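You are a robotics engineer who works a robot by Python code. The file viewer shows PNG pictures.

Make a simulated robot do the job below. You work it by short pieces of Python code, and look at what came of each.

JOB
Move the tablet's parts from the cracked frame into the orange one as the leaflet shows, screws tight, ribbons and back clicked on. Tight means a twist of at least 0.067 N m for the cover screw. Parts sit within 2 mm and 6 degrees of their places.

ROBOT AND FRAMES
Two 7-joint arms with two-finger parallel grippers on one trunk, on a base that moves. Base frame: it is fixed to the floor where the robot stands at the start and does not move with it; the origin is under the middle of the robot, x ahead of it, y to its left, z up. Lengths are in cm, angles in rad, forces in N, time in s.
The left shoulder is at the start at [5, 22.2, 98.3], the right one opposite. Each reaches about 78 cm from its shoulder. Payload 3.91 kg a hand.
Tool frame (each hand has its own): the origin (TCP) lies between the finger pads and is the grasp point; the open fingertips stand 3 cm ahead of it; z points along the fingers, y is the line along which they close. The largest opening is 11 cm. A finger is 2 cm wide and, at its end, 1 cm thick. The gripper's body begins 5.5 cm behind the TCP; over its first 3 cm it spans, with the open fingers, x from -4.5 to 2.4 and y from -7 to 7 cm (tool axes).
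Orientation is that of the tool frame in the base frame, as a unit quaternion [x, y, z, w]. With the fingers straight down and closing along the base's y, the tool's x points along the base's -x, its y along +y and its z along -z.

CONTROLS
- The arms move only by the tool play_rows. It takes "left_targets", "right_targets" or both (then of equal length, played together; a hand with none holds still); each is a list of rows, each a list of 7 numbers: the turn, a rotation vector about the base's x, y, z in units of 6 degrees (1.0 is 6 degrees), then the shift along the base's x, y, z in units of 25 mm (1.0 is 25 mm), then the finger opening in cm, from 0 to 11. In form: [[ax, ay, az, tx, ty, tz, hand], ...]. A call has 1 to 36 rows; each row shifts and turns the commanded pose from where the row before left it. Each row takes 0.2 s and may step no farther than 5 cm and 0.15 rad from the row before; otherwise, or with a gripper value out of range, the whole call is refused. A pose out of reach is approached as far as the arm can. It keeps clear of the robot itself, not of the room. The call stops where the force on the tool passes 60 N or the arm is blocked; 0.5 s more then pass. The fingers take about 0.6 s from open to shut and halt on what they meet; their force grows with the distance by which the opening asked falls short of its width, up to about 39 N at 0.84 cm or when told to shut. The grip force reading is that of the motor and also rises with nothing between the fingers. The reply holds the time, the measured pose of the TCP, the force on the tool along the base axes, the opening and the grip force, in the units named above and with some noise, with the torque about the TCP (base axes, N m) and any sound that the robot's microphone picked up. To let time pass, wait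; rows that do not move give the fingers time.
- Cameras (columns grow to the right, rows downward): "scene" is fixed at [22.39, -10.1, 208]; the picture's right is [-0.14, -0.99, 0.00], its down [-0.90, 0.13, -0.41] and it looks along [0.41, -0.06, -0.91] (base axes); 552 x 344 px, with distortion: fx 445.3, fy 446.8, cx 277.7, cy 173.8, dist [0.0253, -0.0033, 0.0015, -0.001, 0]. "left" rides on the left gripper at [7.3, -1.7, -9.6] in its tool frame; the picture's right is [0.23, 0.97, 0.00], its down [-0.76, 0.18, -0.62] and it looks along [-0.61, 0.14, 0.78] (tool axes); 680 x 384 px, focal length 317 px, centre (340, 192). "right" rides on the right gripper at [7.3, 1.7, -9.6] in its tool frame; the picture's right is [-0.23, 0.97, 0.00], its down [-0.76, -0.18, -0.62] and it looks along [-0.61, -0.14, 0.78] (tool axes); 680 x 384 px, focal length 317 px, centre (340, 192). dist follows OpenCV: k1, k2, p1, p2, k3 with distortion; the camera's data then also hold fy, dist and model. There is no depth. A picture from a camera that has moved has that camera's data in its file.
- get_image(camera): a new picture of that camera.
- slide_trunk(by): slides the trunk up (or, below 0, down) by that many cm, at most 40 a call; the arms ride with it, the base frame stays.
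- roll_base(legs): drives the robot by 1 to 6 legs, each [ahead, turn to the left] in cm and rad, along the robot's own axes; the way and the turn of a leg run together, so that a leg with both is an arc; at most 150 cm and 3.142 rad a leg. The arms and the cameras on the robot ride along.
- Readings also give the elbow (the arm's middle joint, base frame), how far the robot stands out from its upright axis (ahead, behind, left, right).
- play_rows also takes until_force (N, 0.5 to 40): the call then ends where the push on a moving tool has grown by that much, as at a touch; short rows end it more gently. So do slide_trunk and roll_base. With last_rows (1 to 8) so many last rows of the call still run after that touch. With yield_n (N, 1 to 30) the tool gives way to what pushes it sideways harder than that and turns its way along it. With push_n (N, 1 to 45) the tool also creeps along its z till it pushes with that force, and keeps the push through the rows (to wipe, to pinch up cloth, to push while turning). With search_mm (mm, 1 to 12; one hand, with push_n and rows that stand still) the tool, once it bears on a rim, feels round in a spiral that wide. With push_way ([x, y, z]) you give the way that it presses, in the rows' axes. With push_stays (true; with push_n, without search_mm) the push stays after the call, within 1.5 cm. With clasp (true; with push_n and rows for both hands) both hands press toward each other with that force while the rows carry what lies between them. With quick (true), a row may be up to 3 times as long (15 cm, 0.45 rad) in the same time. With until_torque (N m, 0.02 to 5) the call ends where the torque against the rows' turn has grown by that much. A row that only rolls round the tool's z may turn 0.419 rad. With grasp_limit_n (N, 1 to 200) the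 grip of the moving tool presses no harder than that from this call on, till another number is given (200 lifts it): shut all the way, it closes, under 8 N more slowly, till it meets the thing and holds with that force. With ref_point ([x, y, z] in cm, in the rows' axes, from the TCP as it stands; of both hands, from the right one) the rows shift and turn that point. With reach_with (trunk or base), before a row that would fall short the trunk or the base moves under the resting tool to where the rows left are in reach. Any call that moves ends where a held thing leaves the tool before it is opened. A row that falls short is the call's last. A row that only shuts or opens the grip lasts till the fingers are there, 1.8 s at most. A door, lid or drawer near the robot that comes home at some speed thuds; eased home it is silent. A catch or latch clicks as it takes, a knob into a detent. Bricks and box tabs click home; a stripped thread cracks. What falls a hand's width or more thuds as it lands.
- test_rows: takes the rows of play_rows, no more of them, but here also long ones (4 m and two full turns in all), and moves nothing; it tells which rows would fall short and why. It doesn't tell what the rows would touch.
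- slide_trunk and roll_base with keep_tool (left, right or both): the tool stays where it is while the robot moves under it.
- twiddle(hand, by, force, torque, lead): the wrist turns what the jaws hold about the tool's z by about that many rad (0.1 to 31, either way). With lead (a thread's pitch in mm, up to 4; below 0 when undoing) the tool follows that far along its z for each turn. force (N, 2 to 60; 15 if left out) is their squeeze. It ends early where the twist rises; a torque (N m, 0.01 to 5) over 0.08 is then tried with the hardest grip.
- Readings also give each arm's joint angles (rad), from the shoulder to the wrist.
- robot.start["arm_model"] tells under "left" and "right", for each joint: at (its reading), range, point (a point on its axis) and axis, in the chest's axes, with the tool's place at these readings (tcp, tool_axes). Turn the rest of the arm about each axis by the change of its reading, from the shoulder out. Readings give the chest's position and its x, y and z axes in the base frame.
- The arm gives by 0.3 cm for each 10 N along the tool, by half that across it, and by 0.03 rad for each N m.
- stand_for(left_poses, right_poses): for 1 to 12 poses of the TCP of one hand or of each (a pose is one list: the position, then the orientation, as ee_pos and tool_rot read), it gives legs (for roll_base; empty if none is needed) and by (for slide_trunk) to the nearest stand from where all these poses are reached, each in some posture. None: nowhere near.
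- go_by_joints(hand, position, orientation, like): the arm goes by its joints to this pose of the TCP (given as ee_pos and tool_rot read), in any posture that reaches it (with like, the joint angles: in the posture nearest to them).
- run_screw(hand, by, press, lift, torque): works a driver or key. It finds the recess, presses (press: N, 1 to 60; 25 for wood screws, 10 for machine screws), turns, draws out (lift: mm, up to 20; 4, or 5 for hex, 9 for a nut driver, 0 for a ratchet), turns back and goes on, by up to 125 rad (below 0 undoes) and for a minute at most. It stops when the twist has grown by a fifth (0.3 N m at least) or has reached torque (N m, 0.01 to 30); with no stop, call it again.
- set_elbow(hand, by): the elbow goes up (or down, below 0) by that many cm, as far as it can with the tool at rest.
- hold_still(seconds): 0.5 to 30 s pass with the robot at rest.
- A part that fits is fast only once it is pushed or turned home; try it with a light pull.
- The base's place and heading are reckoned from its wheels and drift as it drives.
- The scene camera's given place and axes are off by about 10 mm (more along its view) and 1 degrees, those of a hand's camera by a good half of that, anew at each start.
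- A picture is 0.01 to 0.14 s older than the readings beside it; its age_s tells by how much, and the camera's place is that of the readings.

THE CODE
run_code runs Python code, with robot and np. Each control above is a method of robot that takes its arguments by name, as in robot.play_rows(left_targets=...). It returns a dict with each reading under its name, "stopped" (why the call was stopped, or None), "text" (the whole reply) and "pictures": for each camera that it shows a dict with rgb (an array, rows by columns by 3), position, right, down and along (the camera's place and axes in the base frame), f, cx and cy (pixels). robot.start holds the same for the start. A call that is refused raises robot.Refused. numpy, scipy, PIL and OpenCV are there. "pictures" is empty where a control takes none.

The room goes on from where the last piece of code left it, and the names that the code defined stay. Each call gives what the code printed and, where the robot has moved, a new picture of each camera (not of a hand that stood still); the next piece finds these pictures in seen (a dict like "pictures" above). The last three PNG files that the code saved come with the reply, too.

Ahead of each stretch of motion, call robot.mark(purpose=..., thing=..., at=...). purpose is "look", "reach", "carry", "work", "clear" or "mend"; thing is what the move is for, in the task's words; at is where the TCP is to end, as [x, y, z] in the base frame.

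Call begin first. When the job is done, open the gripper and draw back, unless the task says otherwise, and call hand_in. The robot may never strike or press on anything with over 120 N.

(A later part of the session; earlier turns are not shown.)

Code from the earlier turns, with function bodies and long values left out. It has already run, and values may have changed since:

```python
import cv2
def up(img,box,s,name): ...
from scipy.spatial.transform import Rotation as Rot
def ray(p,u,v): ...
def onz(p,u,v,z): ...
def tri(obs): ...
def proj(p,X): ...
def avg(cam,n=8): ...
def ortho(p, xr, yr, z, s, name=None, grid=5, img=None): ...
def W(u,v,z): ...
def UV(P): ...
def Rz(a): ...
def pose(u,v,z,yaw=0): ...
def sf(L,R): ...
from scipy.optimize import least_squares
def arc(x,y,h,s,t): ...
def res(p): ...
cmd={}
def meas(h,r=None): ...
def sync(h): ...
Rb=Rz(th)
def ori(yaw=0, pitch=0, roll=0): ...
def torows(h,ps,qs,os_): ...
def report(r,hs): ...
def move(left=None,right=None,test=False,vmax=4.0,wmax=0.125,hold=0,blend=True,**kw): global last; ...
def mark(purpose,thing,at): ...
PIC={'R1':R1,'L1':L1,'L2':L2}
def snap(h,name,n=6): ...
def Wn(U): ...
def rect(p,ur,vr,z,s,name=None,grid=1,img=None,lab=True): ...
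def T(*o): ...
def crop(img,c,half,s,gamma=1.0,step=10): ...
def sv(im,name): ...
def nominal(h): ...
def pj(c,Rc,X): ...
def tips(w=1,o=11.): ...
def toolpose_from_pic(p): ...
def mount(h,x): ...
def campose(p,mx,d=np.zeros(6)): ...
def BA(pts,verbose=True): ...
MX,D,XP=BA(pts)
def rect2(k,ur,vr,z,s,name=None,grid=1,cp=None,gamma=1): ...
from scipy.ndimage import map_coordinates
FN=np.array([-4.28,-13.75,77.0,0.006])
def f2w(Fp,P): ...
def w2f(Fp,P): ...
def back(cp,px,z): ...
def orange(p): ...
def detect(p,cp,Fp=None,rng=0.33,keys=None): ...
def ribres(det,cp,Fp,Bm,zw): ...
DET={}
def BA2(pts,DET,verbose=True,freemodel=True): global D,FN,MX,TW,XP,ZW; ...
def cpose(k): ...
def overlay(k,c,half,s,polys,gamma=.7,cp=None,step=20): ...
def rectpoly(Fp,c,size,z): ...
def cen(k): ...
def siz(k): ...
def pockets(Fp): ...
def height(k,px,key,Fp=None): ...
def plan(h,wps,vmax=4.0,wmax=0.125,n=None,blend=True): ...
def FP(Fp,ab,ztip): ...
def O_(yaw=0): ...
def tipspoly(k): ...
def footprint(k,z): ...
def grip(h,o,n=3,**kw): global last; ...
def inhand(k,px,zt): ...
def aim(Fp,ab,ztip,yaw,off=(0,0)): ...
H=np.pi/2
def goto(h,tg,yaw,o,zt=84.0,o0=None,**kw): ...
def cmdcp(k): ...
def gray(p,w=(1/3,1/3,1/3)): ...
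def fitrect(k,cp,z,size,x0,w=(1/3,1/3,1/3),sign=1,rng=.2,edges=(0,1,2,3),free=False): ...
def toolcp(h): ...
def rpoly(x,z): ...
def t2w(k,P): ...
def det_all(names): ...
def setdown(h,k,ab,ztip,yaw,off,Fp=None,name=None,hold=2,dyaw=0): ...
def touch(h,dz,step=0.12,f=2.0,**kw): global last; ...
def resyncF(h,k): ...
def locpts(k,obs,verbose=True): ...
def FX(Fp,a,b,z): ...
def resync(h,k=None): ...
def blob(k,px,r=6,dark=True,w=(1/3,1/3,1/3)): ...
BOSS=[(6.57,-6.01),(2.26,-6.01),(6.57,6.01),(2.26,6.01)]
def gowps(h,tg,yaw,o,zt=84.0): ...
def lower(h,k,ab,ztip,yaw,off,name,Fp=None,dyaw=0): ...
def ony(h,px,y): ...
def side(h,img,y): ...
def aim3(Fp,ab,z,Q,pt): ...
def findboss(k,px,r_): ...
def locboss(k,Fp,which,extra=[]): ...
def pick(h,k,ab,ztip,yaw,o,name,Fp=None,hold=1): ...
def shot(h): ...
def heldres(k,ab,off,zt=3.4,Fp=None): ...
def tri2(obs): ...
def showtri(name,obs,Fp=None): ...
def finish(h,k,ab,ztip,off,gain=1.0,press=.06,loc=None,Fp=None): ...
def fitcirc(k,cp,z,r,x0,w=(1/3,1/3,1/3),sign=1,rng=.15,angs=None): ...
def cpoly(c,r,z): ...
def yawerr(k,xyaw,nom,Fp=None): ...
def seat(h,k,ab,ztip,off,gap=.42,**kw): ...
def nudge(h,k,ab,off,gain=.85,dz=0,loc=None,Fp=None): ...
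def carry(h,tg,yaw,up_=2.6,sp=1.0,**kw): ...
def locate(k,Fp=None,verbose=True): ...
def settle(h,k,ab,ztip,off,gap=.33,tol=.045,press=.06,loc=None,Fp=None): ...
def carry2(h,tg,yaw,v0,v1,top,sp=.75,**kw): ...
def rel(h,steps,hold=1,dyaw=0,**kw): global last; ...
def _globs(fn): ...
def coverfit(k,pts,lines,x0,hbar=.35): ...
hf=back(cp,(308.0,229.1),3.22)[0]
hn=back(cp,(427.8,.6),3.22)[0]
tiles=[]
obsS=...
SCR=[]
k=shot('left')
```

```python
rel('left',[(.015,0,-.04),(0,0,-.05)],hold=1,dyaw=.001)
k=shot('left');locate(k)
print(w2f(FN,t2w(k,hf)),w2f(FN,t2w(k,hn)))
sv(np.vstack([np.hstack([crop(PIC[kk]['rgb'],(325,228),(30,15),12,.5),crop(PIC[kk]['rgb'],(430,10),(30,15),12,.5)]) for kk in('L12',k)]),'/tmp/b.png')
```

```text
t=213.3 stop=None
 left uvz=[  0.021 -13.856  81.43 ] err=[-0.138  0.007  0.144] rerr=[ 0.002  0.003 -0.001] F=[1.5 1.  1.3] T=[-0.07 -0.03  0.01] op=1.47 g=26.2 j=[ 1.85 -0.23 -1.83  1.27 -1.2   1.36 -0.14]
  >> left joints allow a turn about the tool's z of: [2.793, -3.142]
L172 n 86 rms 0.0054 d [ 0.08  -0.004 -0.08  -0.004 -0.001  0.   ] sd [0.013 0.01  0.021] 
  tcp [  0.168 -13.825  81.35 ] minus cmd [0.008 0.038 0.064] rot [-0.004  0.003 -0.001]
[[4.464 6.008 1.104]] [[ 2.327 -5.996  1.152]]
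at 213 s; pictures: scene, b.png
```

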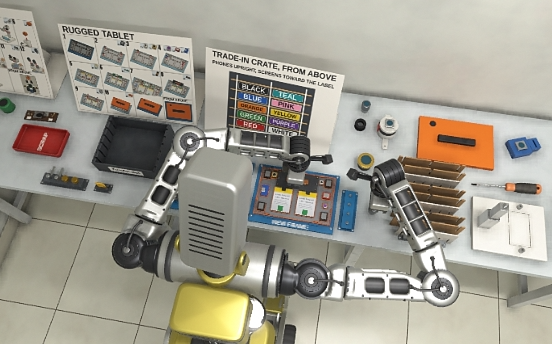

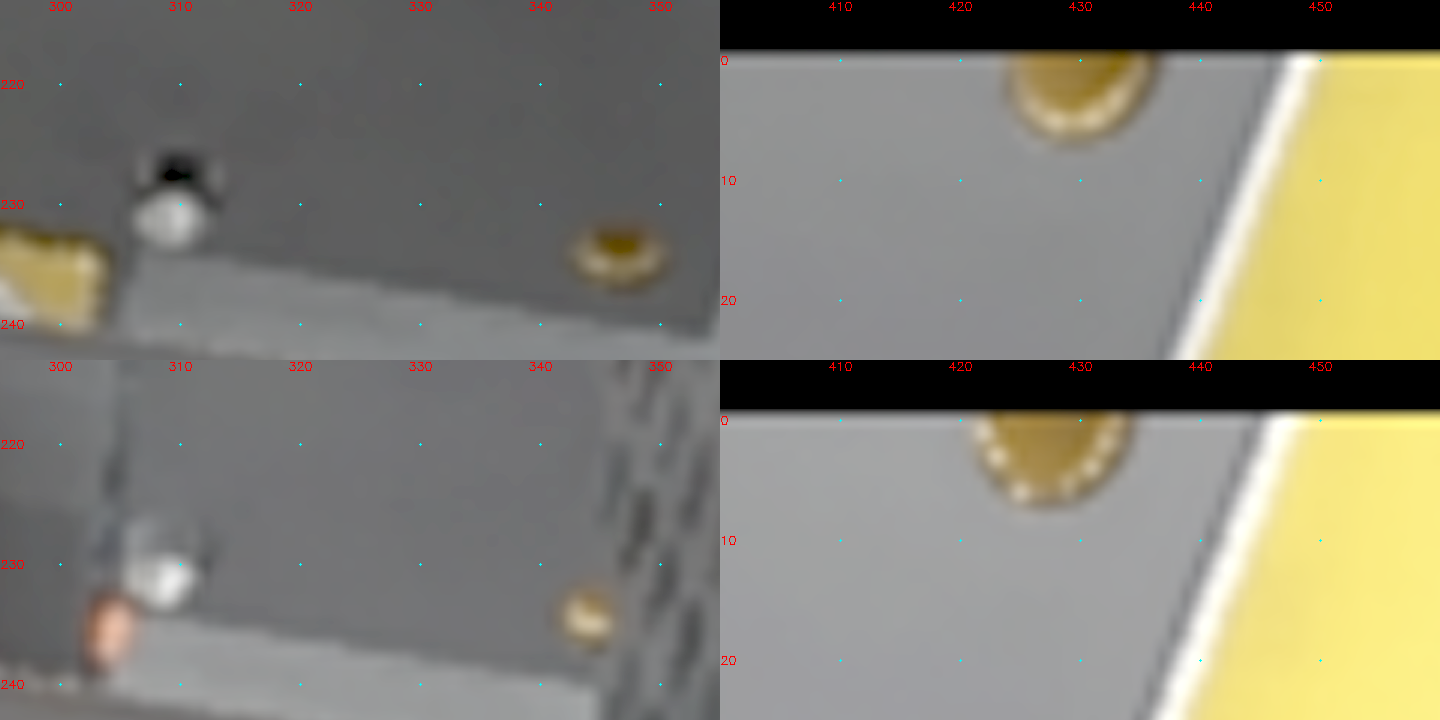

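```python
resync('left',k)
tgL=W(-7,26,90)
mark('clear','cover',tgL)
grip('left',2.5,n=2)
kk=shot('left')
sv(np.vstack([np.hstack([crop(PIC[q_]['rgb'],(325,228),(30,15),12,.5),crop(PIC[q_]['rgb'],(430,10),(30,15),12,.5)]) for q_ in('L12',kk)]),'/tmp/b.png')
p0=cmd['left'][0]
move(left=[(p0+[0,0,1.3],None,None,1.4),(p0+Rb.apply([-.5,3,4]),None,None,2.6),(tgL,O_(H),None,4.2)])
AX=np.array([-.11,-.03])
S_=SCR[3]
tg=W(S_[0],S_[1],81.5)-O_(0).apply([*AX,0])
mark('reach','cover screw 1',tg-[0,0,1.04])
sync('right')
move(right=[(tg+[0,0,1.6],O_(0),1.8,3.0),(tg,None,1.8,1.0)],hold=1)
k=shot('right');locate(k)
sv(overlay(k,(345,135),(60,45),9,[(cpoly(S_[:2],.4,77.5),(0,255,0))]),'/tmp/a.png')
```

```text
t=214.0 stop=None
 left uvz=[  0.13  -13.768  81.34 ] err=[-0.038  0.057 -0.01 ] rerr=[ 0.002  0.003 -0.001] F=[0.2 0.2 0.3] T=[-0.02  0.02  0.  ] op=2.52 g=0.0 j=[ 1.85 -0.23 -1.83  1.27 -1.2   1.36 -0.14]
  >> left joints allow a turn about the tool's z of: [2.793, -3.142]
t=217.3 stop=None
 left uvz=[-7.171 25.874 90.05 ] err=[-0.171 -0.126  0.05 ] rerr=[-0.     0.003  0.004] F=[ 0.1 -0.6  0.5] T=[0.   0.02 0.02] op=2.52 g=0.2 j=[ 2.14  1.22 -1.77  2.27 -1.2   1.7  -0.52]
  >> left joints allow a turn about the tool's z of: [2.443, -3.491]
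t=220.9 stop=None
 right uvz=[ -1.697 -30.752  81.53 ] err=[ 0.083 -0.062  0.03 ] rerr=[-0.003  0.004  0.004] F=[ 0.1 -0.4 -0.1] T=[-0.01 -0.03 -0.01] op=1.80 g=0.0 j=[ 1.69  1.3  -1.63  2.1  -1.52  1.61 -2.34]
  >> right joints allow a turn about the tool's z of: [5.236, -0.524]
R174 n 43 rms 0.0133 d [ 0.034  0.08  -0.084 -0.001 -0.007 -0.002] sd [0.036 0.012 0.041] 
  tcp [ -1.681 -30.628  81.413] minus cmd [ 0.099  0.062 -0.087] rot [-0.005 -0.004  0.002]
at 221 s; pictures: scene, right, left, b.png, a.png
```

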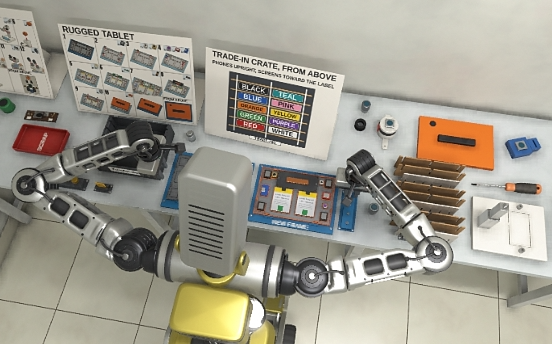

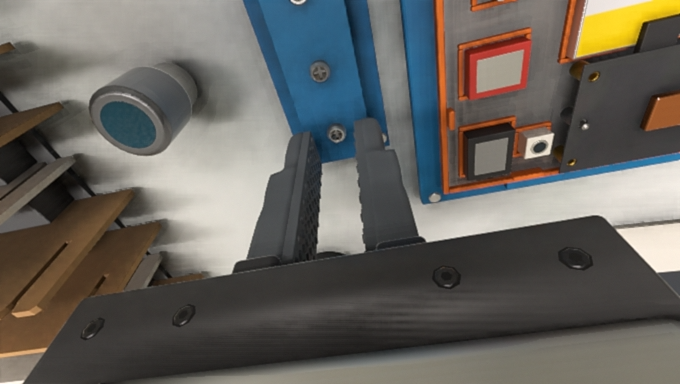

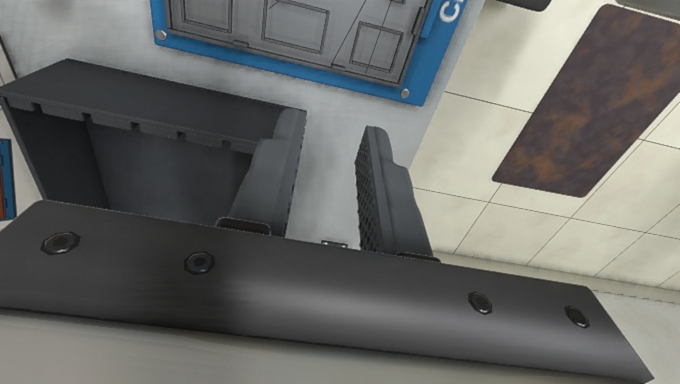

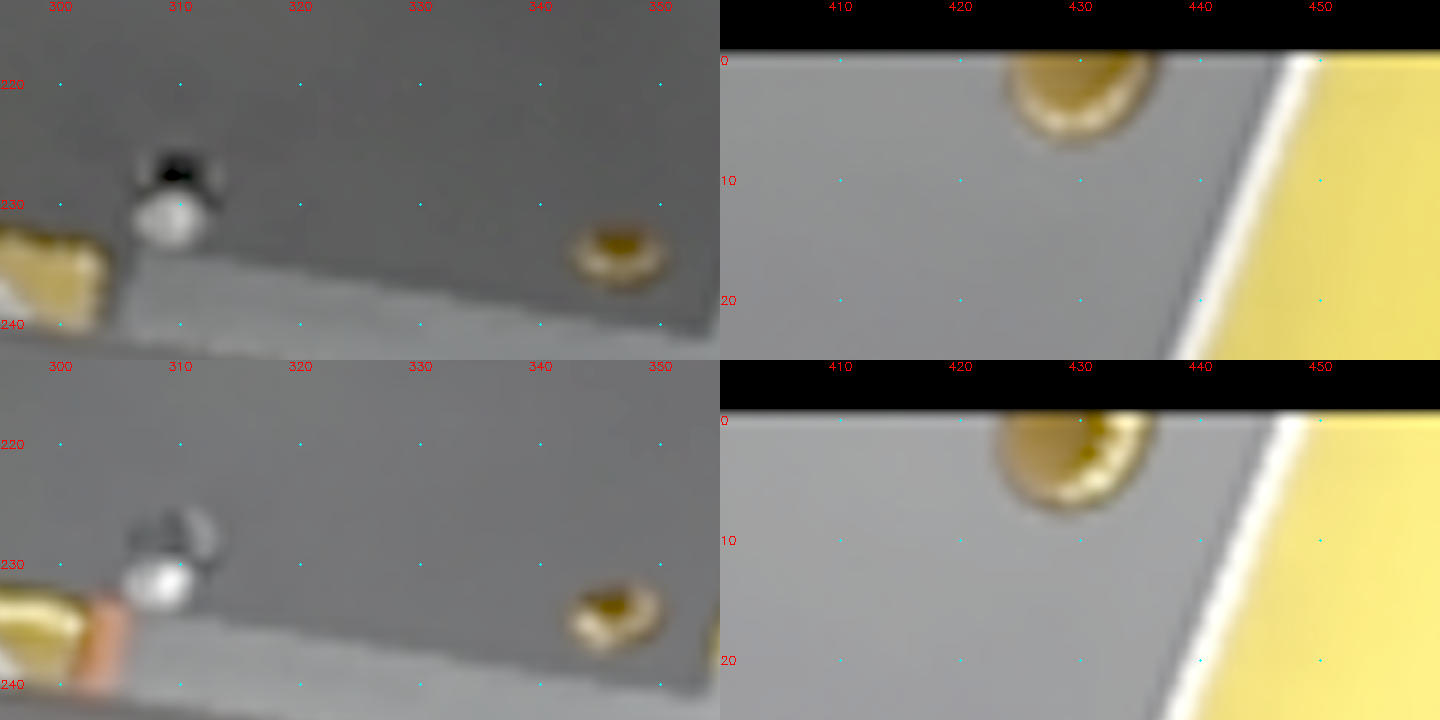

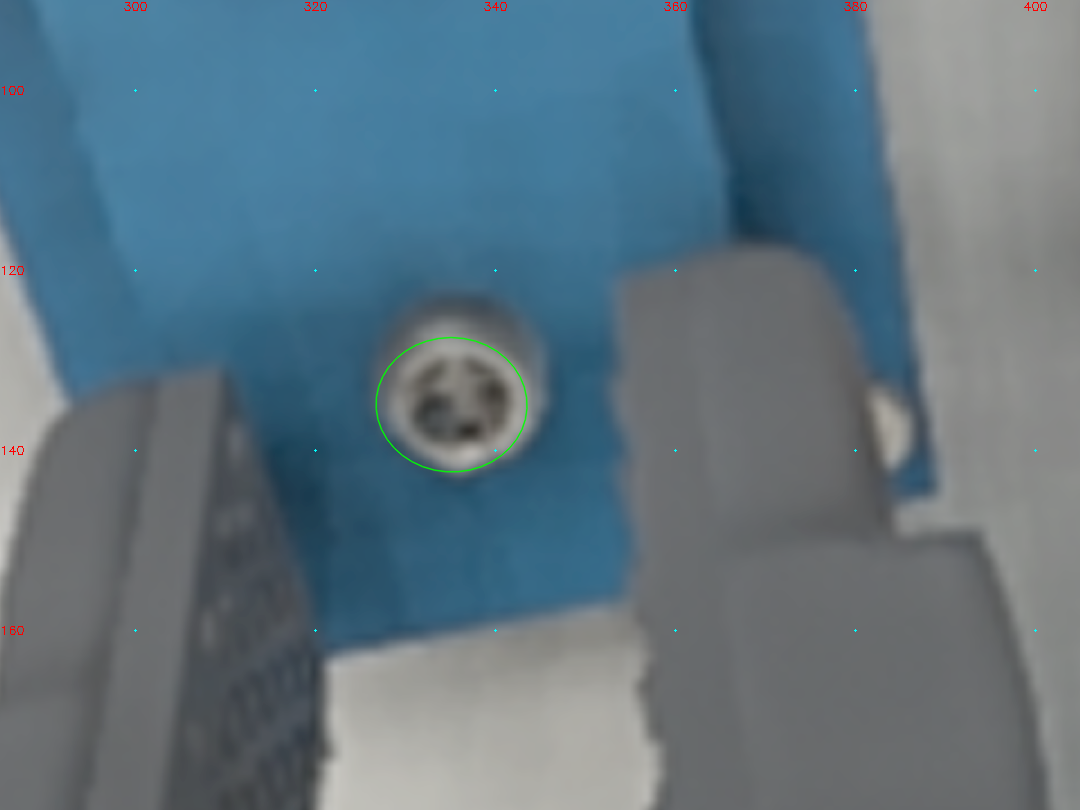

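```python
cp=toolcp('right')
for zt in(3.85,3.91,4.0): print(zt,back(cp,(336.2,134.9),zt))
print(back(cpose(k),(336.2,134.9),77.5),back(cpose(k),(319.7,72.5),77.5))
def headpolys(c,z,R=.44,h=.33):
    return [(cpoly(c,R,z),(0,255,0)),(cpoly(c,R,z+h*.55),(255,255,0)),(cpoly(c,.27,z+h),(255,0,0))]
c_=back(cpose(k),(336.2,134.9),77.5)[0]
c2=back(cpose(k),(319.7,72.5),77.5)[0]
sv(np.hstack([overlay(k,(336,133),(20,20),16,headpolys(c_[:2],77.17)),overlay(k,(320,72),(20,20),16,headpolys(c2[:2],77.17))]),'/tmp/a.png')
for kk,px in(('R132',(116.8,231)),('R8',(212.5,207))):
    pass
sv(np.hstack([overlay('R132',(117,229),(20,20),16,headpolys(SCR[2][:2],77.17)),overlay('R8',(213,205),(20,20),16,headpolys(SCR[1][:2],77.17))]),'/tmp/b.png')
```

```text
3.85 [[ 0.031 -0.015  3.85 ]]
3.91 [[-0.    -0.023  3.91 ]]
4.0 [[-0.048 -0.035  4.   ]]
[[ -1.665 -30.669  77.5  ]] [[ -4.674 -30.622  77.5  ]]
at 221 s; pictures: a.png, b.png
```

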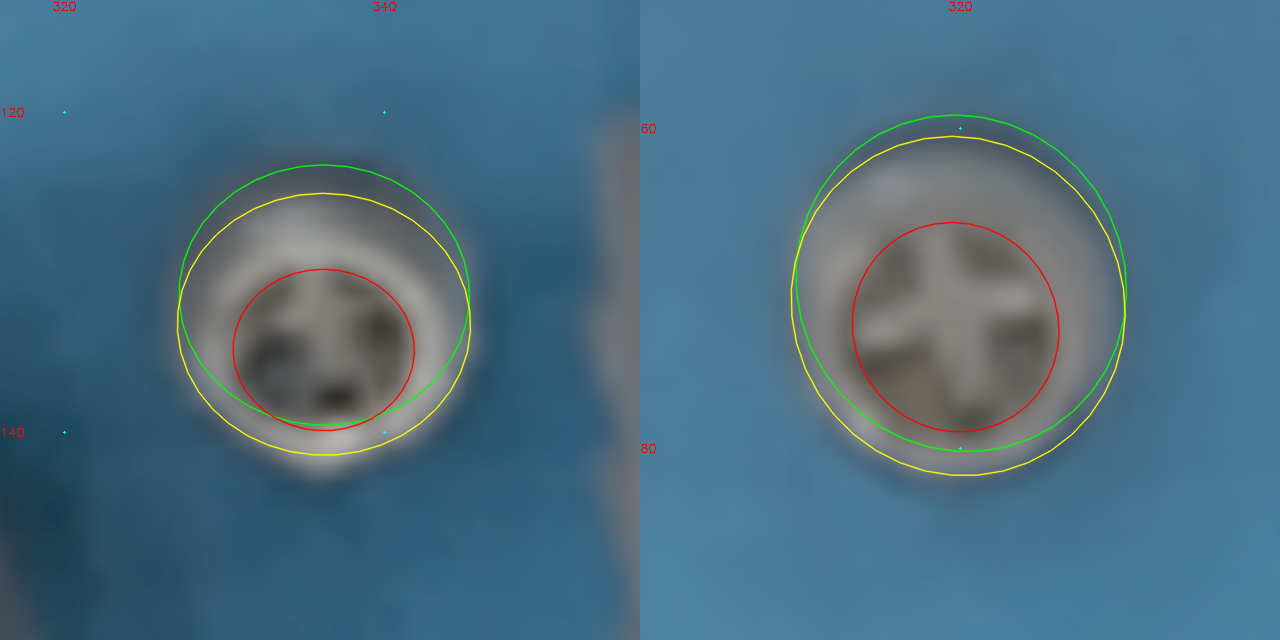

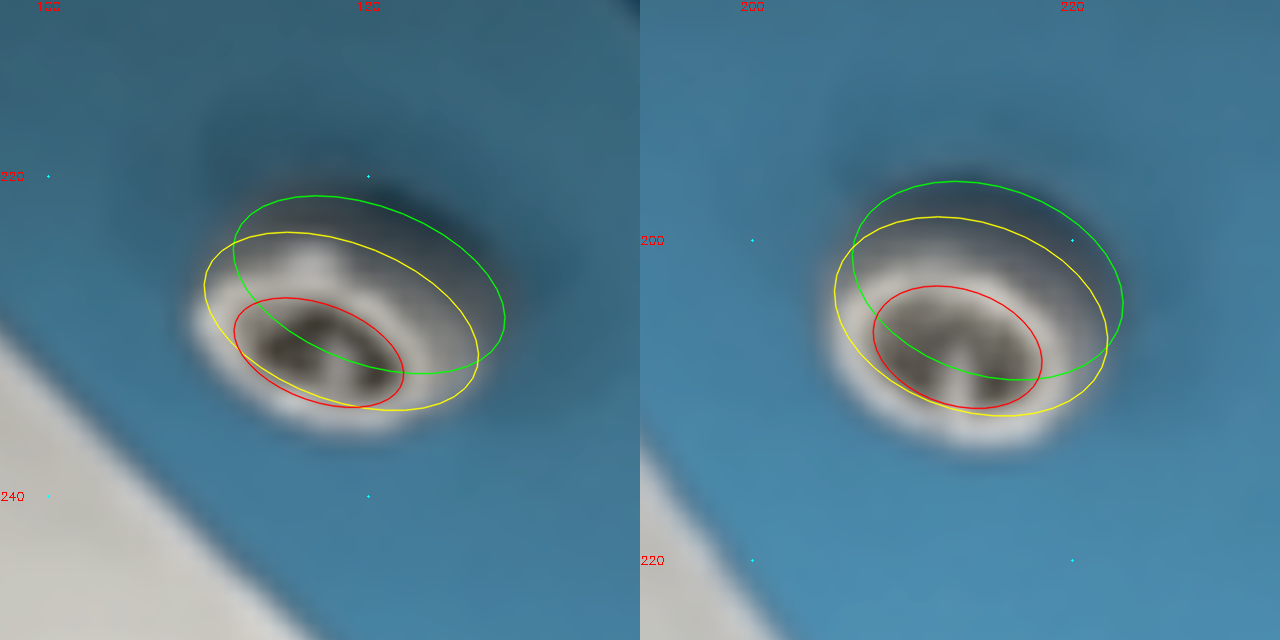

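```python
resync('right',k)
rel('right',[(-.035,0,-.2),(-.025,0,-.3),(0,0,-.25),(0,0,-.15),(0,0,-.12)],hold=1)
k=shot('right');locate(k)
sv(crop(PIC[k]['rgb'],(340,145),(30,25),16,.8,step=5),'/tmp/a.png')
```

```text
t=222.2 stop=None
 right uvz=[ -1.807 -30.703  80.55 ] err=[-0.067 -0.075  0.157] rerr=[-0.005  0.003  0.002] F=[ 0.4  0.2 -0.3] T=[-0.04 -0.02  0.01] op=1.80 g=0.1 j=[ 1.66  1.3  -1.64  2.1  -1.54  1.58 -2.33]
  >> right joints allow a turn about the tool's z of: [5.236, -0.524]
R175 n 44 rms 0.0164 d [-0.016  0.071 -0.056 -0.001 -0.003 -0.001] sd [0.018 0.011 0.035] 
  tcp [ -1.835 -30.579  80.469] minus cmd [-0.094  0.048  0.076] rot [-0.005 -0.     0.   ]
at 222 s; pictures: scene, right, a.png
```

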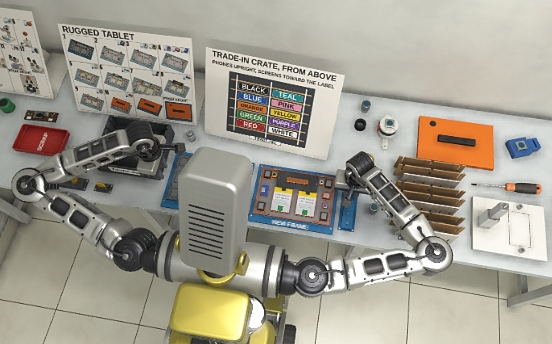

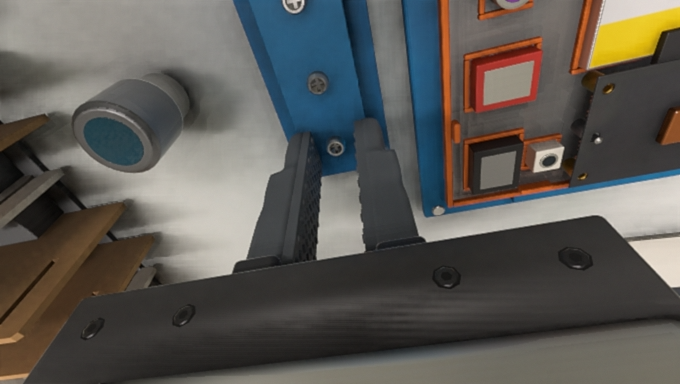

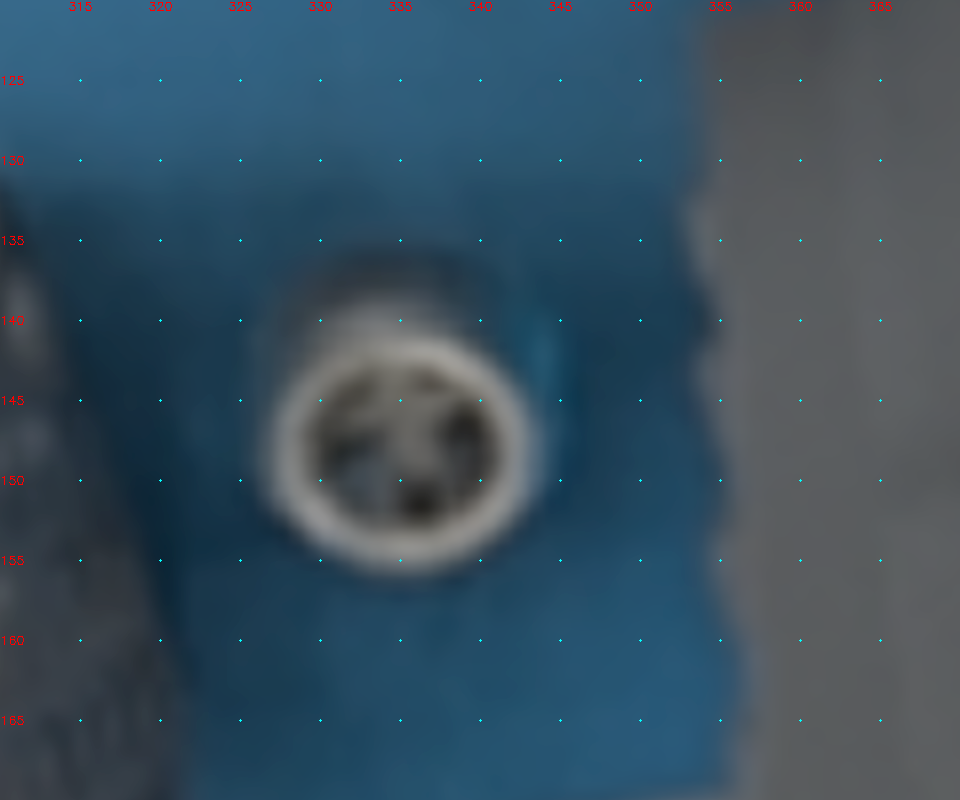

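```python
print(back(cp,(335.3,148.0),2.97))
resync('right',k)
r=rel('right',[(.02,-.02,-.07),(0,0,-.07)],hold=2)
grip('right',.4)
k=shot('right');locate(k)
sv(crop(PIC[k]['rgb'],(340,145),(30,25),16,.8,step=5),'/tmp/a.png')
```

```text
[[-0.144 -0.099  2.97 ]]
t=223.1 stop=None
 right uvz=[ -1.779 -30.725  80.39 ] err=[ 0.035 -0.126  0.061] rerr=[-0.003  0.004  0.002] F=[ 0.6 -0.  -0.9] T=[-0.    0.01  0.  ] op=1.80 g=0.1 j=[ 1.66  1.3  -1.64  2.1  -1.54  1.58 -2.34]
  >> right joints allow a turn about the tool's z of: [5.236, -0.524]
t=224.1 stop=None
 right uvz=[ -1.767 -30.732  80.39 ] err=[ 0.048 -0.132  0.061] rerr=[-0.003  0.004  0.002] F=[0.3 0.8 0.1] T=[ 0.01 -0.02 -0.02] op=0.83 g=18.8 j=[ 1.66  1.3  -1.64  2.1  -1.54  1.58 -2.34]
  >> right joints allow a turn about the tool's z of: [5.236, -0.524]
R176 n 40 rms 0.01 d [ 0.163  0.096 -0.285 -0.001 -0.003 -0.   ] sd [0.041 0.009 0.038] 
  tcp [ -1.602 -30.617  80.111] minus cmd [ 0.212 -0.017 -0.218] rot [-0.004  0.     0.001]
at 224 s; pictures: scene, right, a.png
```

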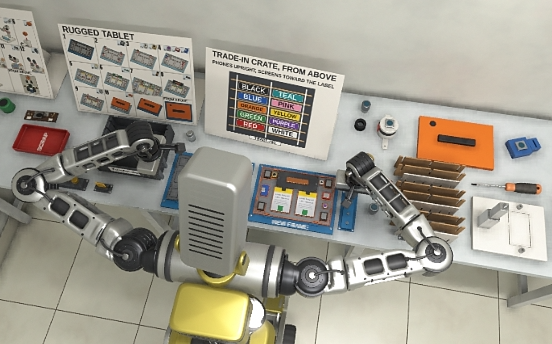

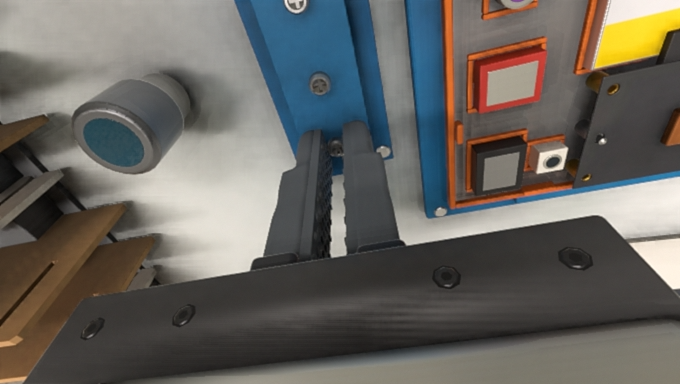

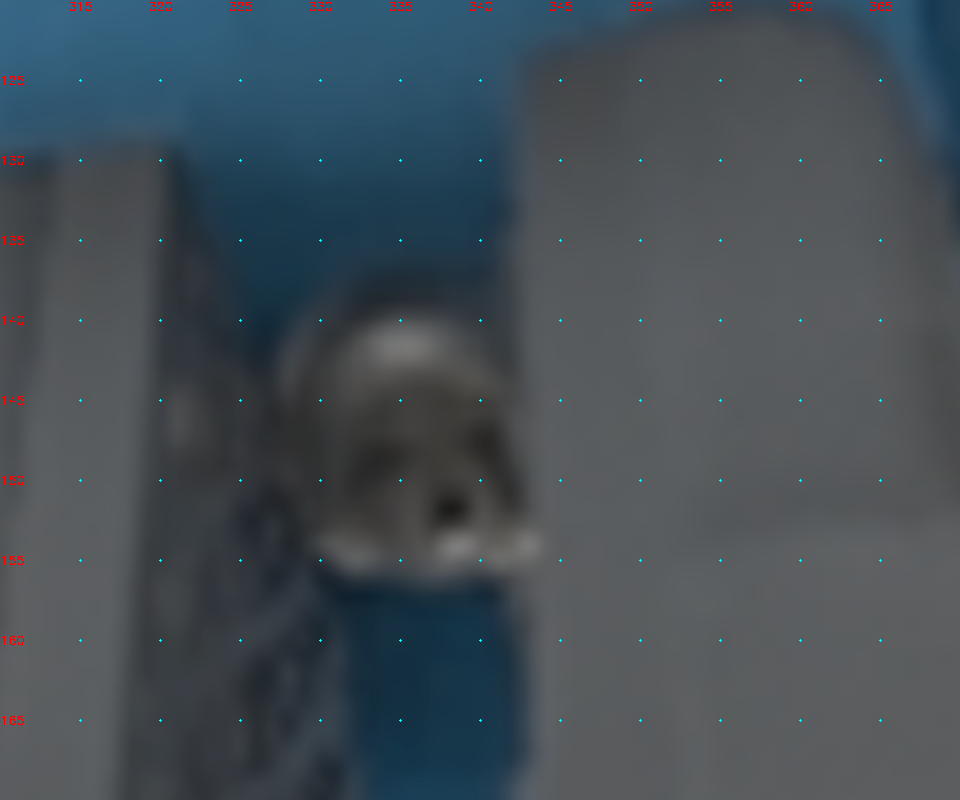

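```python
hd=back(cp,(337.0,148.8),2.81)[0];print(hd)
offS=hd[:2]
cmd['right']=(W(-1.80,-30.61,80.32),O_(0))
tg=aim(FN,BOSS[0],80.2,0,offS)
mark('carry','cover screw 1',tg-[0,0,1.5])
p0=cmd['right'][0]
move(right=[(p0+[0,0,1.6],None,None,.7),(p0+Rb.apply([.5,1.5,3.3]),None,None,1.6),(tg+Rb.apply([-.4,-1.2,.4]),None,None,2.6),(tg,None,None,.9)],hold=1)
k=shot('right');locate(k)
sv(crop(PIC[k]['rgb'],(340,135),(40,35),12,.6,step=5),'/tmp/a.png')
```

```text
[-0.11  -0.011  2.81 ]
t=226.4 stop=None
 right uvz=[  2.165 -19.669  83.3  ] err=[0.022 0.081 0.1  ] rerr=[ 0.006 -0.001 -0.002] F=[ 0.5 -0.8  1.1] T=[-0.01  0.03  0.02] op=0.83 g=18.3 j=[ 1.71  0.92 -1.6   1.98 -1.47  1.6  -2.07]
  >> right joints allow a turn about the tool's z of: [5.061, -0.873]
R177 n 80 rms 0.0216 d [ 0.034 -0.099 -0.019 -0.001  0.001  0.001] sd [0.026 0.023 0.042] 
  tcp [  2.21  -19.808  83.256] minus cmd [ 0.067 -0.058  0.056] rot [ 0.004 -0.002 -0.   ]
at 226 s; pictures: scene, right, a.png
```

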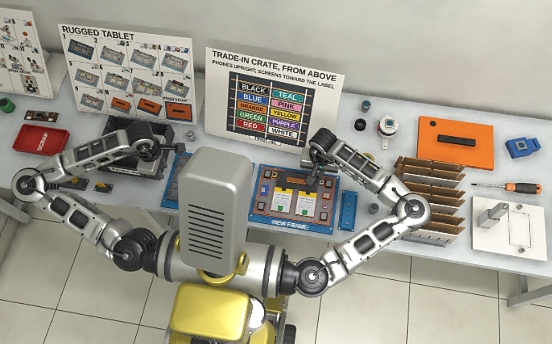

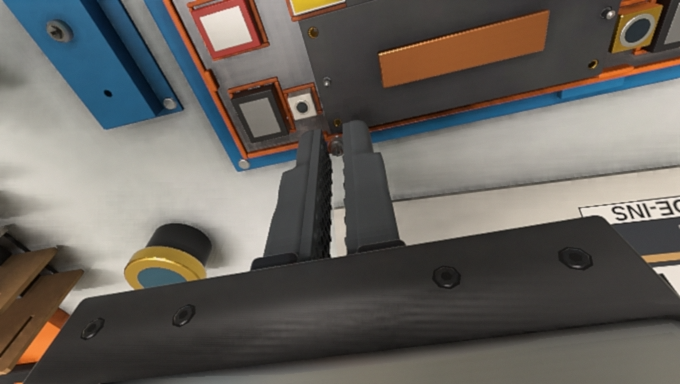

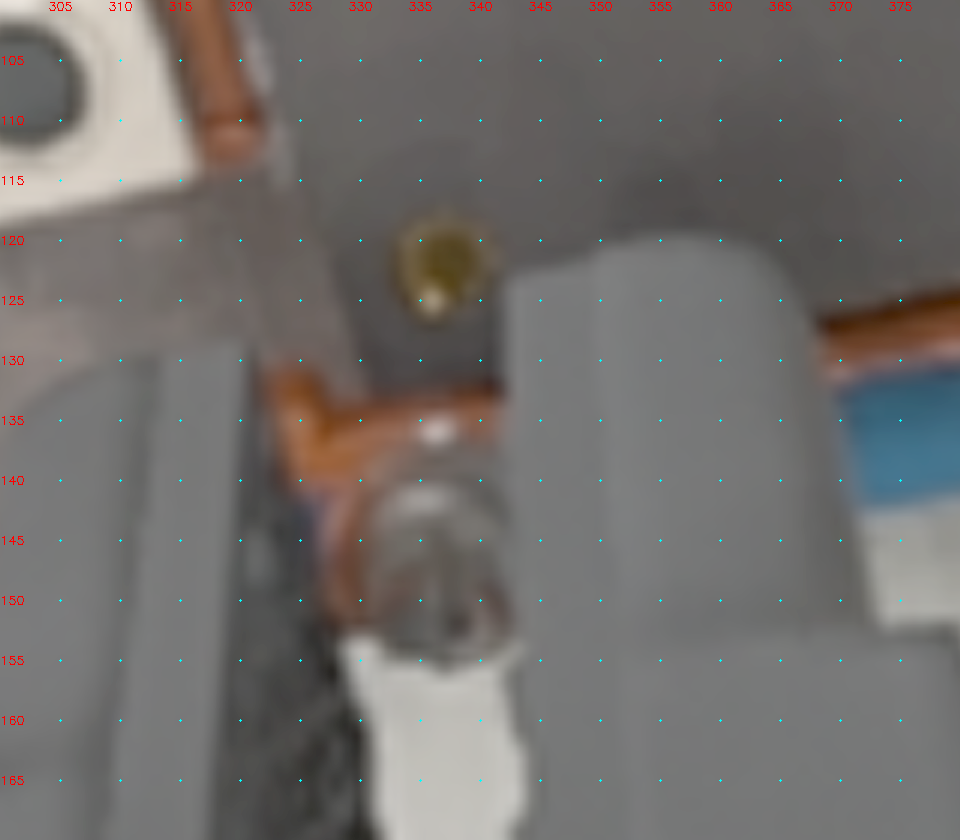

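```python
for zt in(3.4,3.6,3.8,4.0): print(zt,back(cp,(336.3,135.8),zt))
sv(np.hstack([crop(PIC[k]['rgb'],c_,(14,14),14,.7,step=5) for c_ in((313,32),(327,82),(593,64),(610,16))]),'/tmp/a.png')
for z in(77.85,77.95,78.05):
    print(z,[w2f(FN,back(cpose(k),p_,z))[0][:2].round(3).tolist() for p_ in((336.8,122),(313,32),(593,64))])
d_=DET[k];print(d_.shape)
im=PIC[k]['rgb'].copy()
sv(overlay(k,(340,110),(340,110),2,pockets(FN)),'/tmp/b.png')
```

```text
3.4 [[0.223 0.038 3.4  ]]
3.6 [[0.117 0.011 3.6  ]]
3.8 [[ 0.01  -0.015  3.8  ]]
4.0 [[-0.096 -0.042  4.   ]]
77.85 [[6.612, -6.049], [2.263, -6.03], [6.613, 6.124]]
77.95 [[6.564, -6.037], [2.244, -6.019], [6.564, 6.054]]
78.05 [[6.516, -6.026], [2.225, -6.008], [6.516, 5.984]]
(80, 6)
at 226 s; pictures: a.png, b.png
```

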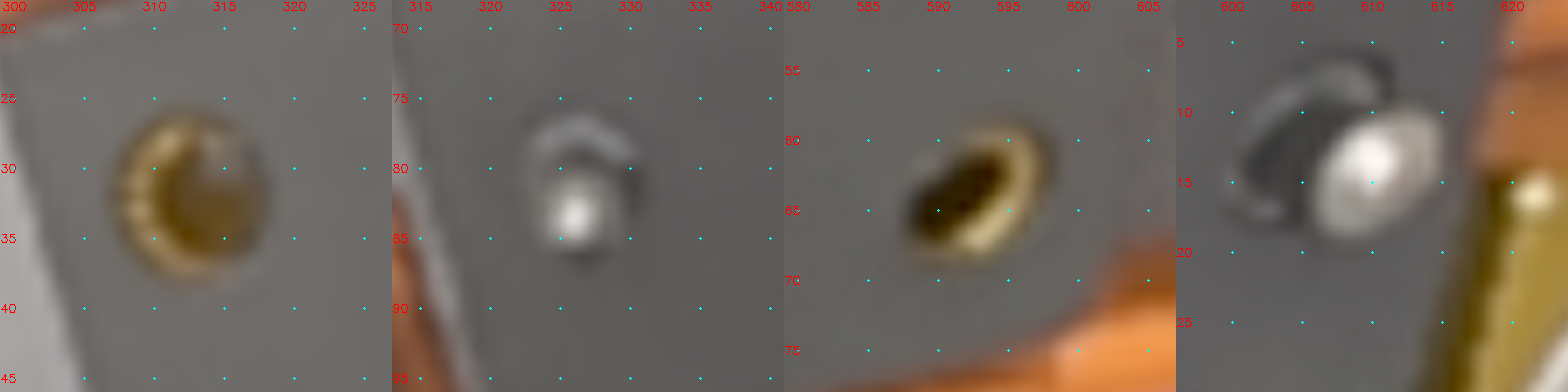

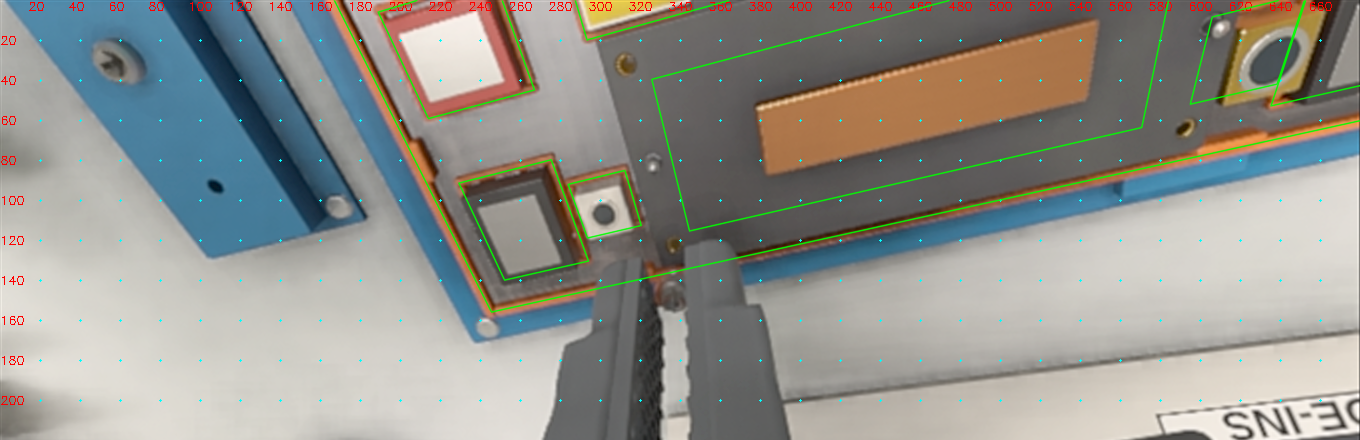

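```python
ab=np.array((6.565,-6.015))
e,z=heldres(k,ab,offS,zt=3.6);print(e,z);resync('right',k);dz=z-79.15;g=.7
rel('right',[(-e[0]*g*a,-e[1]*g*a,-dz*b) for a,b in((.4,.15),(.35,.25),(.25,.25),(0,.2),(0,.15))],hold=1)
k=shot('right');locate(k);print(heldres(k,ab,offS,zt=3.6))
sv(overlay(k,(340,135),(30,25),16,[(cpoly(FX(FN,*ab,0)[:2],.23,78.0),(0,255,0))],step=5),'/tmp/a.png')
```

```text
[ 0.078 -0.039] 80.25589444652019
t=227.7 stop=None
 right uvz=[  2.18  -19.717  82.11 ] err=[ 0.024  0.064 -0.04 ] rerr=[ 0.004 -0.001  0.   ] F=[-0.3 -0.1  0.4] T=[0.01 0.   0.  ] op=0.83 g=19.3 j=[ 1.68  0.92 -1.62  1.99 -1.49  1.58 -2.07]
  >> right joints allow a turn about the tool's z of: [5.061, -0.873]
R178 n 73 rms 0.0162 d [ 0.074 -0.216 -0.357 -0.001 -0.002  0.001] sd [0.015 0.022 0.029] 
  tcp [  2.233 -19.964  81.721] minus cmd [ 0.078 -0.183 -0.429] rot [ 0.002 -0.003  0.002]
(array([ 0.106, -0.201]), np.float64(78.72127687125987))
at 228 s; pictures: scene, right, a.png
```

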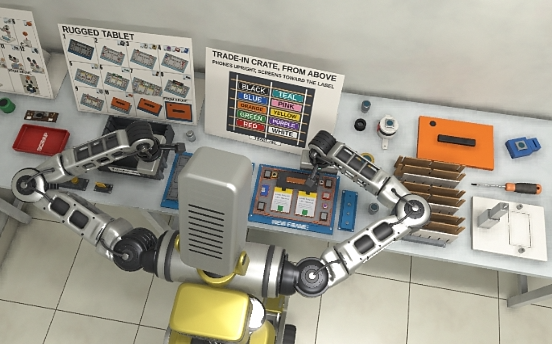

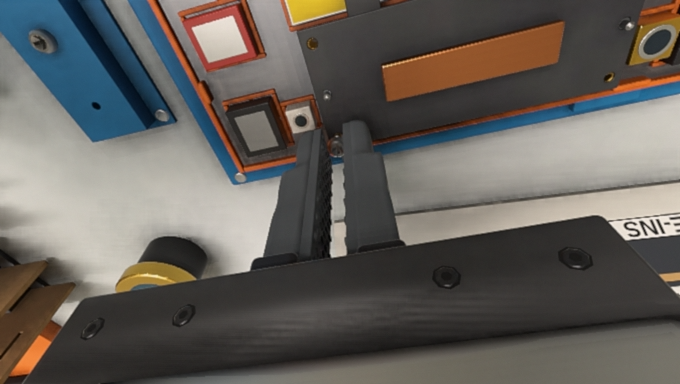

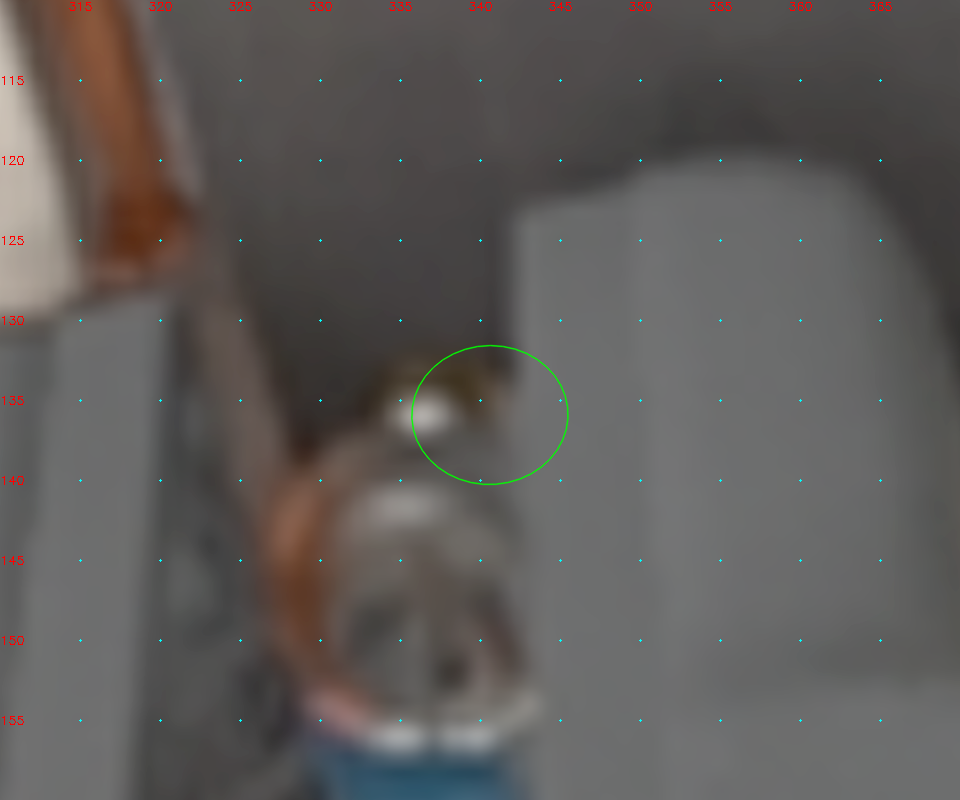

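```python
ZPL=78.03
CM=dict(hb=.4,wa=1.55,wb=7.0,r=.23)
CHOLE=[(6.57,-6.0),(2.26,-6.0),(6.57,6.0),(2.26,6.0)]
def covermodel(cp,cm,holes):
    """3D edge samples (point, outward normal) on the cover, silhouette of the bar"""
    P=[];N=[];T_=[]
    for i in holes:
        for a in np.linspace(0,2*np.pi,20,endpoint=False):
            P.append([CHOLE[i][0]+cm['r']*np.cos(a),CHOLE[i][1]+cm['r']*np.sin(a),ZPL]);N.append([np.cos(a),np.sin(a),0]);T_.append(i)
    cf=w2f(FN,cp[0])[0]
    for ax,sg in((0,-1),(0,1),(1,-1),(1,1)):
        half=(cm['wa']/2,cm['wb']/2);c0=np.array([4.415,0.])
        facing=(cf[ax]-c0[ax])*sg>half[ax]
        if facing: continue
        for t_ in np.linspace(-.8,.8,24 if ax==0 else 8):
            q=c0.copy();q[ax]+=sg*half[ax];q[1-ax]+=t_*half[1-ax];nn=[0,0,0];nn[ax]=sg
            P.append([*q,ZPL+cm['hb']]);N.append(nn);T_.append(4+ax*2+(sg>0))
    P=np.array(P);N=np.array(N,float);Pw=f2w(FN,P-[0,0,FN[2]]);Nw=f2w(FN,P+N-[0,0,FN[2]])-Pw
    return Pw,Nw,np.array(T_)
def fingermask(k,px):
    """True where a pixel is hidden by the fingers or the gripper's body"""
    p=PIC[k];cp=toolcp(p['hand']);o=p['open']/2;m=np.zeros((384,680),np.uint8)
    for s_ in(-1,1):
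        Pq=np.array([[x,s_*y-.03,z] for x in(-1.2,1.0) for y,z in((o-.05,3.35),(o+1.1,3.35),(o-.05,-3),(o+1.6,-3),(o+1.5,.5))])
        cv2.fillConvexPoly(m,cv2.convexHull(np.round(pj(*cp,Pq)).astype(np.int32)),1)
    cv2.fillPoly(m,[np.array([[0,384],[0,330],[80,294],[600,211],[680,280],[680,384]] if p['hand']=='right' else [[0,384],[0,230],[40,196],[600,280],[680,340],[680,384]],np.int32)],1)
    q=np.round(px).astype(int);ok=(q[:,0]>3)&(q[:,0]<676)&(q[:,1]>3)&(q[:,1]<380)
    out=~ok;out[ok]=m[q[ok,1],q[ok,0]]>0;return out
def edgeobs(k,cp,Pw,Nw,rng):
    G=gray(PIC[k],(1,0,-1));ts=np.linspace(-rng,rng,31);out=[]
    hid=fingermask(k,pj(*cp,Pw))
    for j in np.where(~hid)[0]:
        px=pj(*cp,Pw[j]+ts[:,None]*Nw[j])
        if px.min()<1 or px[:,0].max()>678: continue
        pr=map_coordinates(G,[px[:,1],px[:,0]],order=3,prefilter=False);g=-np.gradient(pr);i=np.argmax(g)
        if i in(0,30) or pr.max()-pr.min()<8: continue
        m=np.clip(g-g[i]*.6,0,None);lo=hi=i
        while lo>0 and m[lo-1]>0: lo-=1
        while hi<30 and m[hi+1]>0: hi+=1
        ic=(m[lo:hi+1]*np.arange(lo,hi+1)).sum()/m[lo:hi+1].sum()
        out.append((j,np.interp(ic,range(31),px[:,0]),np.interp(ic,range(31),px[:,1])))
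    return np.array(out)
def edgeres(cp,Pw,Nw,ob):
    j=ob[:,0].astype(int);a=pj(*cp,Pw[j]);tg_=np.cross(Nw[j],[0,0,1.]);b=pj(*cp,Pw[j]+.02*tg_);d=(b-a)/np.linalg.norm(b-a,axis=1)[:,None];e=ob[:,1:]-a
    return d[:,0]*e[:,1]-d[:,1]*e[:,0]
def loccover(k,holes=(0,1,2,3),free=False,verbose=True,d0=None):
    p=PIC[k];h=p['hand'];t0,R0_=toolpose_from_pic(p);c,Rc=mount(h,MX[h])
    def cpd(d): Rt=Rot.from_rotvec(d[3:6])*R0_;return t0+d[:3]+Rt.apply(c),Rt*Rc
    def cmx(x): return dict(hb=CM['hb']+x[6],wa=CM['wa']+x[7],wb=CM['wb']+x[8],r=CM['r']+x[9])
    x=np.zeros(10)
    if d0 is not None: x[:6]=d0
    for rng in(.3,.2,.13,.12):
        cp0=cpd(x);Pw,Nw,T_=covermodel(cp0,cmx(x),holes);ob=edgeobs(k,cp0,Pw,Nw,rng)
        if len(ob)<10: print('few edges');return
        s_=least_squares(lambda y:np.r_[edgeres(cpd(y),*covermodel(cp0,cmx(y),holes)[:2],ob)/.35,y[:3]/.15,y[3:6]/.002,y[6:]/((.1 if free else .003)*np.array([1,1,1,1]))],x,loss='soft_l1');x=s_.x
    D[k]=x[:6].copy();t,Rt=tipspoly(k)
    if verbose: print(k,'n',len(ob),np.bincount(T_[ob[:,0].astype(int)]),'rms px',np.std(s_.fun[:len(ob)]*.35).round(2),'d',x[:6].round(3),x[6:].round(3) if free else '','sd',np.sqrt(np.diag(np.linalg.inv(s_.jac.T@s_.jac)))[:3].round(3),'\n  tcp',t,'minus cmd',t-UV(p['cmd'][0]))
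    return t,Rt
loccover('R177',free=True);loccover('R178',holes=(1,2,3),free=True)
kk='R177';Pw,Nw,T_=covermodel(cpose(kk),CM,(0,1,2,3))
sv(overlay(kk,(460,70),(170,65),4,[(q_[None],(0,255,0)) for q_ in Pw[::2]]),'/tmp/a.png')
```

```text
R177 n 85 [14 19 20  0  0 24  0  8] rms px 0.26 d [ 0.064 -0.076 -0.016 -0.001 -0.    -0.001] [-0.004  0.041 -0.034 -0.02 ] sd [0.011 0.012 0.021] 
  tcp [  2.24  -19.786  83.259] minus cmd [ 0.097 -0.035  0.059]
R178 n 72 [ 0 20 20  0  0 24  0  8] rms px 0.5 d [-0.079 -0.017 -0.026  0.     0.    -0.002] [-0.011  0.029 -0.032 -0.033] sd [0.011 0.01  0.025] 
  tcp [  2.08  -19.764  82.052] minus cmd [-0.076  0.017 -0.098]
at 228 s; pictures: a.png
```

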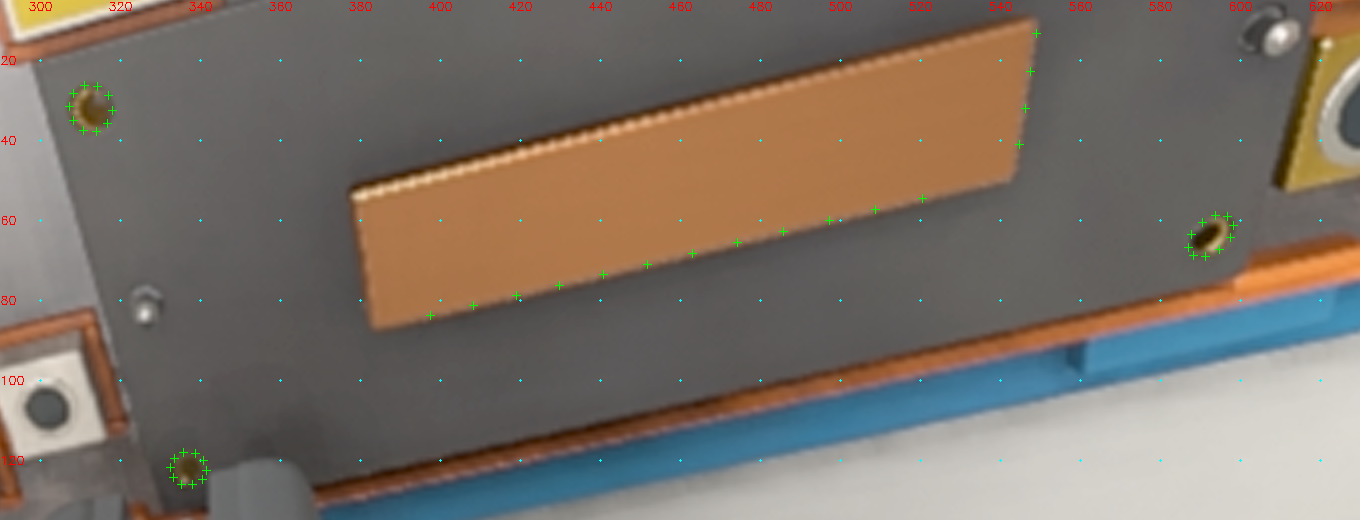

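```python
CM.update(hb=.395,wa=1.59,wb=6.97,r=.21)
loccover('R177');loccover('R178',holes=(1,2,3))
ab=np.array(CHOLE[0])
for kk in('R177','R178'): print(heldres(kk,ab,offS,zt=3.6))
def hp(k,i): return [(cpoly(FX(FN,*CHOLE[i],0)[:2],.225,ZPL),(0,255,0))]
sv(np.hstack([overlay(kk,(338,130),(15,20),20,hp(kk,0),gamma=.45,step=5) for kk in('R177','R178')]),'/tmp/a.png')
sv(np.hstack([overlay('R178',c_,(15,15),20,hp(kk,i),gamma=.6,step=5) for i,c_ in((1,(313,44)),(2,(609,77)))]),'/tmp/b.png')
```

```text
R177 n 85 [14 19 20  0  0 24  0  8] rms px 0.26 d [ 0.063 -0.075 -0.014 -0.001 -0.    -0.001]  sd [0.011 0.011 0.017] 
  tcp [  2.24  -19.784  83.26 ] minus cmd [ 0.096 -0.034  0.06 ]
R178 n 72 [ 0 20 20  0  0 24  0  8] rms px 0.51 d [-0.077 -0.015 -0.011 -0.     0.    -0.002]  sd [0.01  0.008 0.018] 
  tcp [  2.082 -19.763  82.067] minus cmd [-0.074  0.018 -0.083]
(array([ 0.107, -0.032]), np.float64(80.26036867546834))
(array([-0.059, -0.012]), np.float64(79.06686928225412))
at 228 s; pictures: a.png, b.png
```

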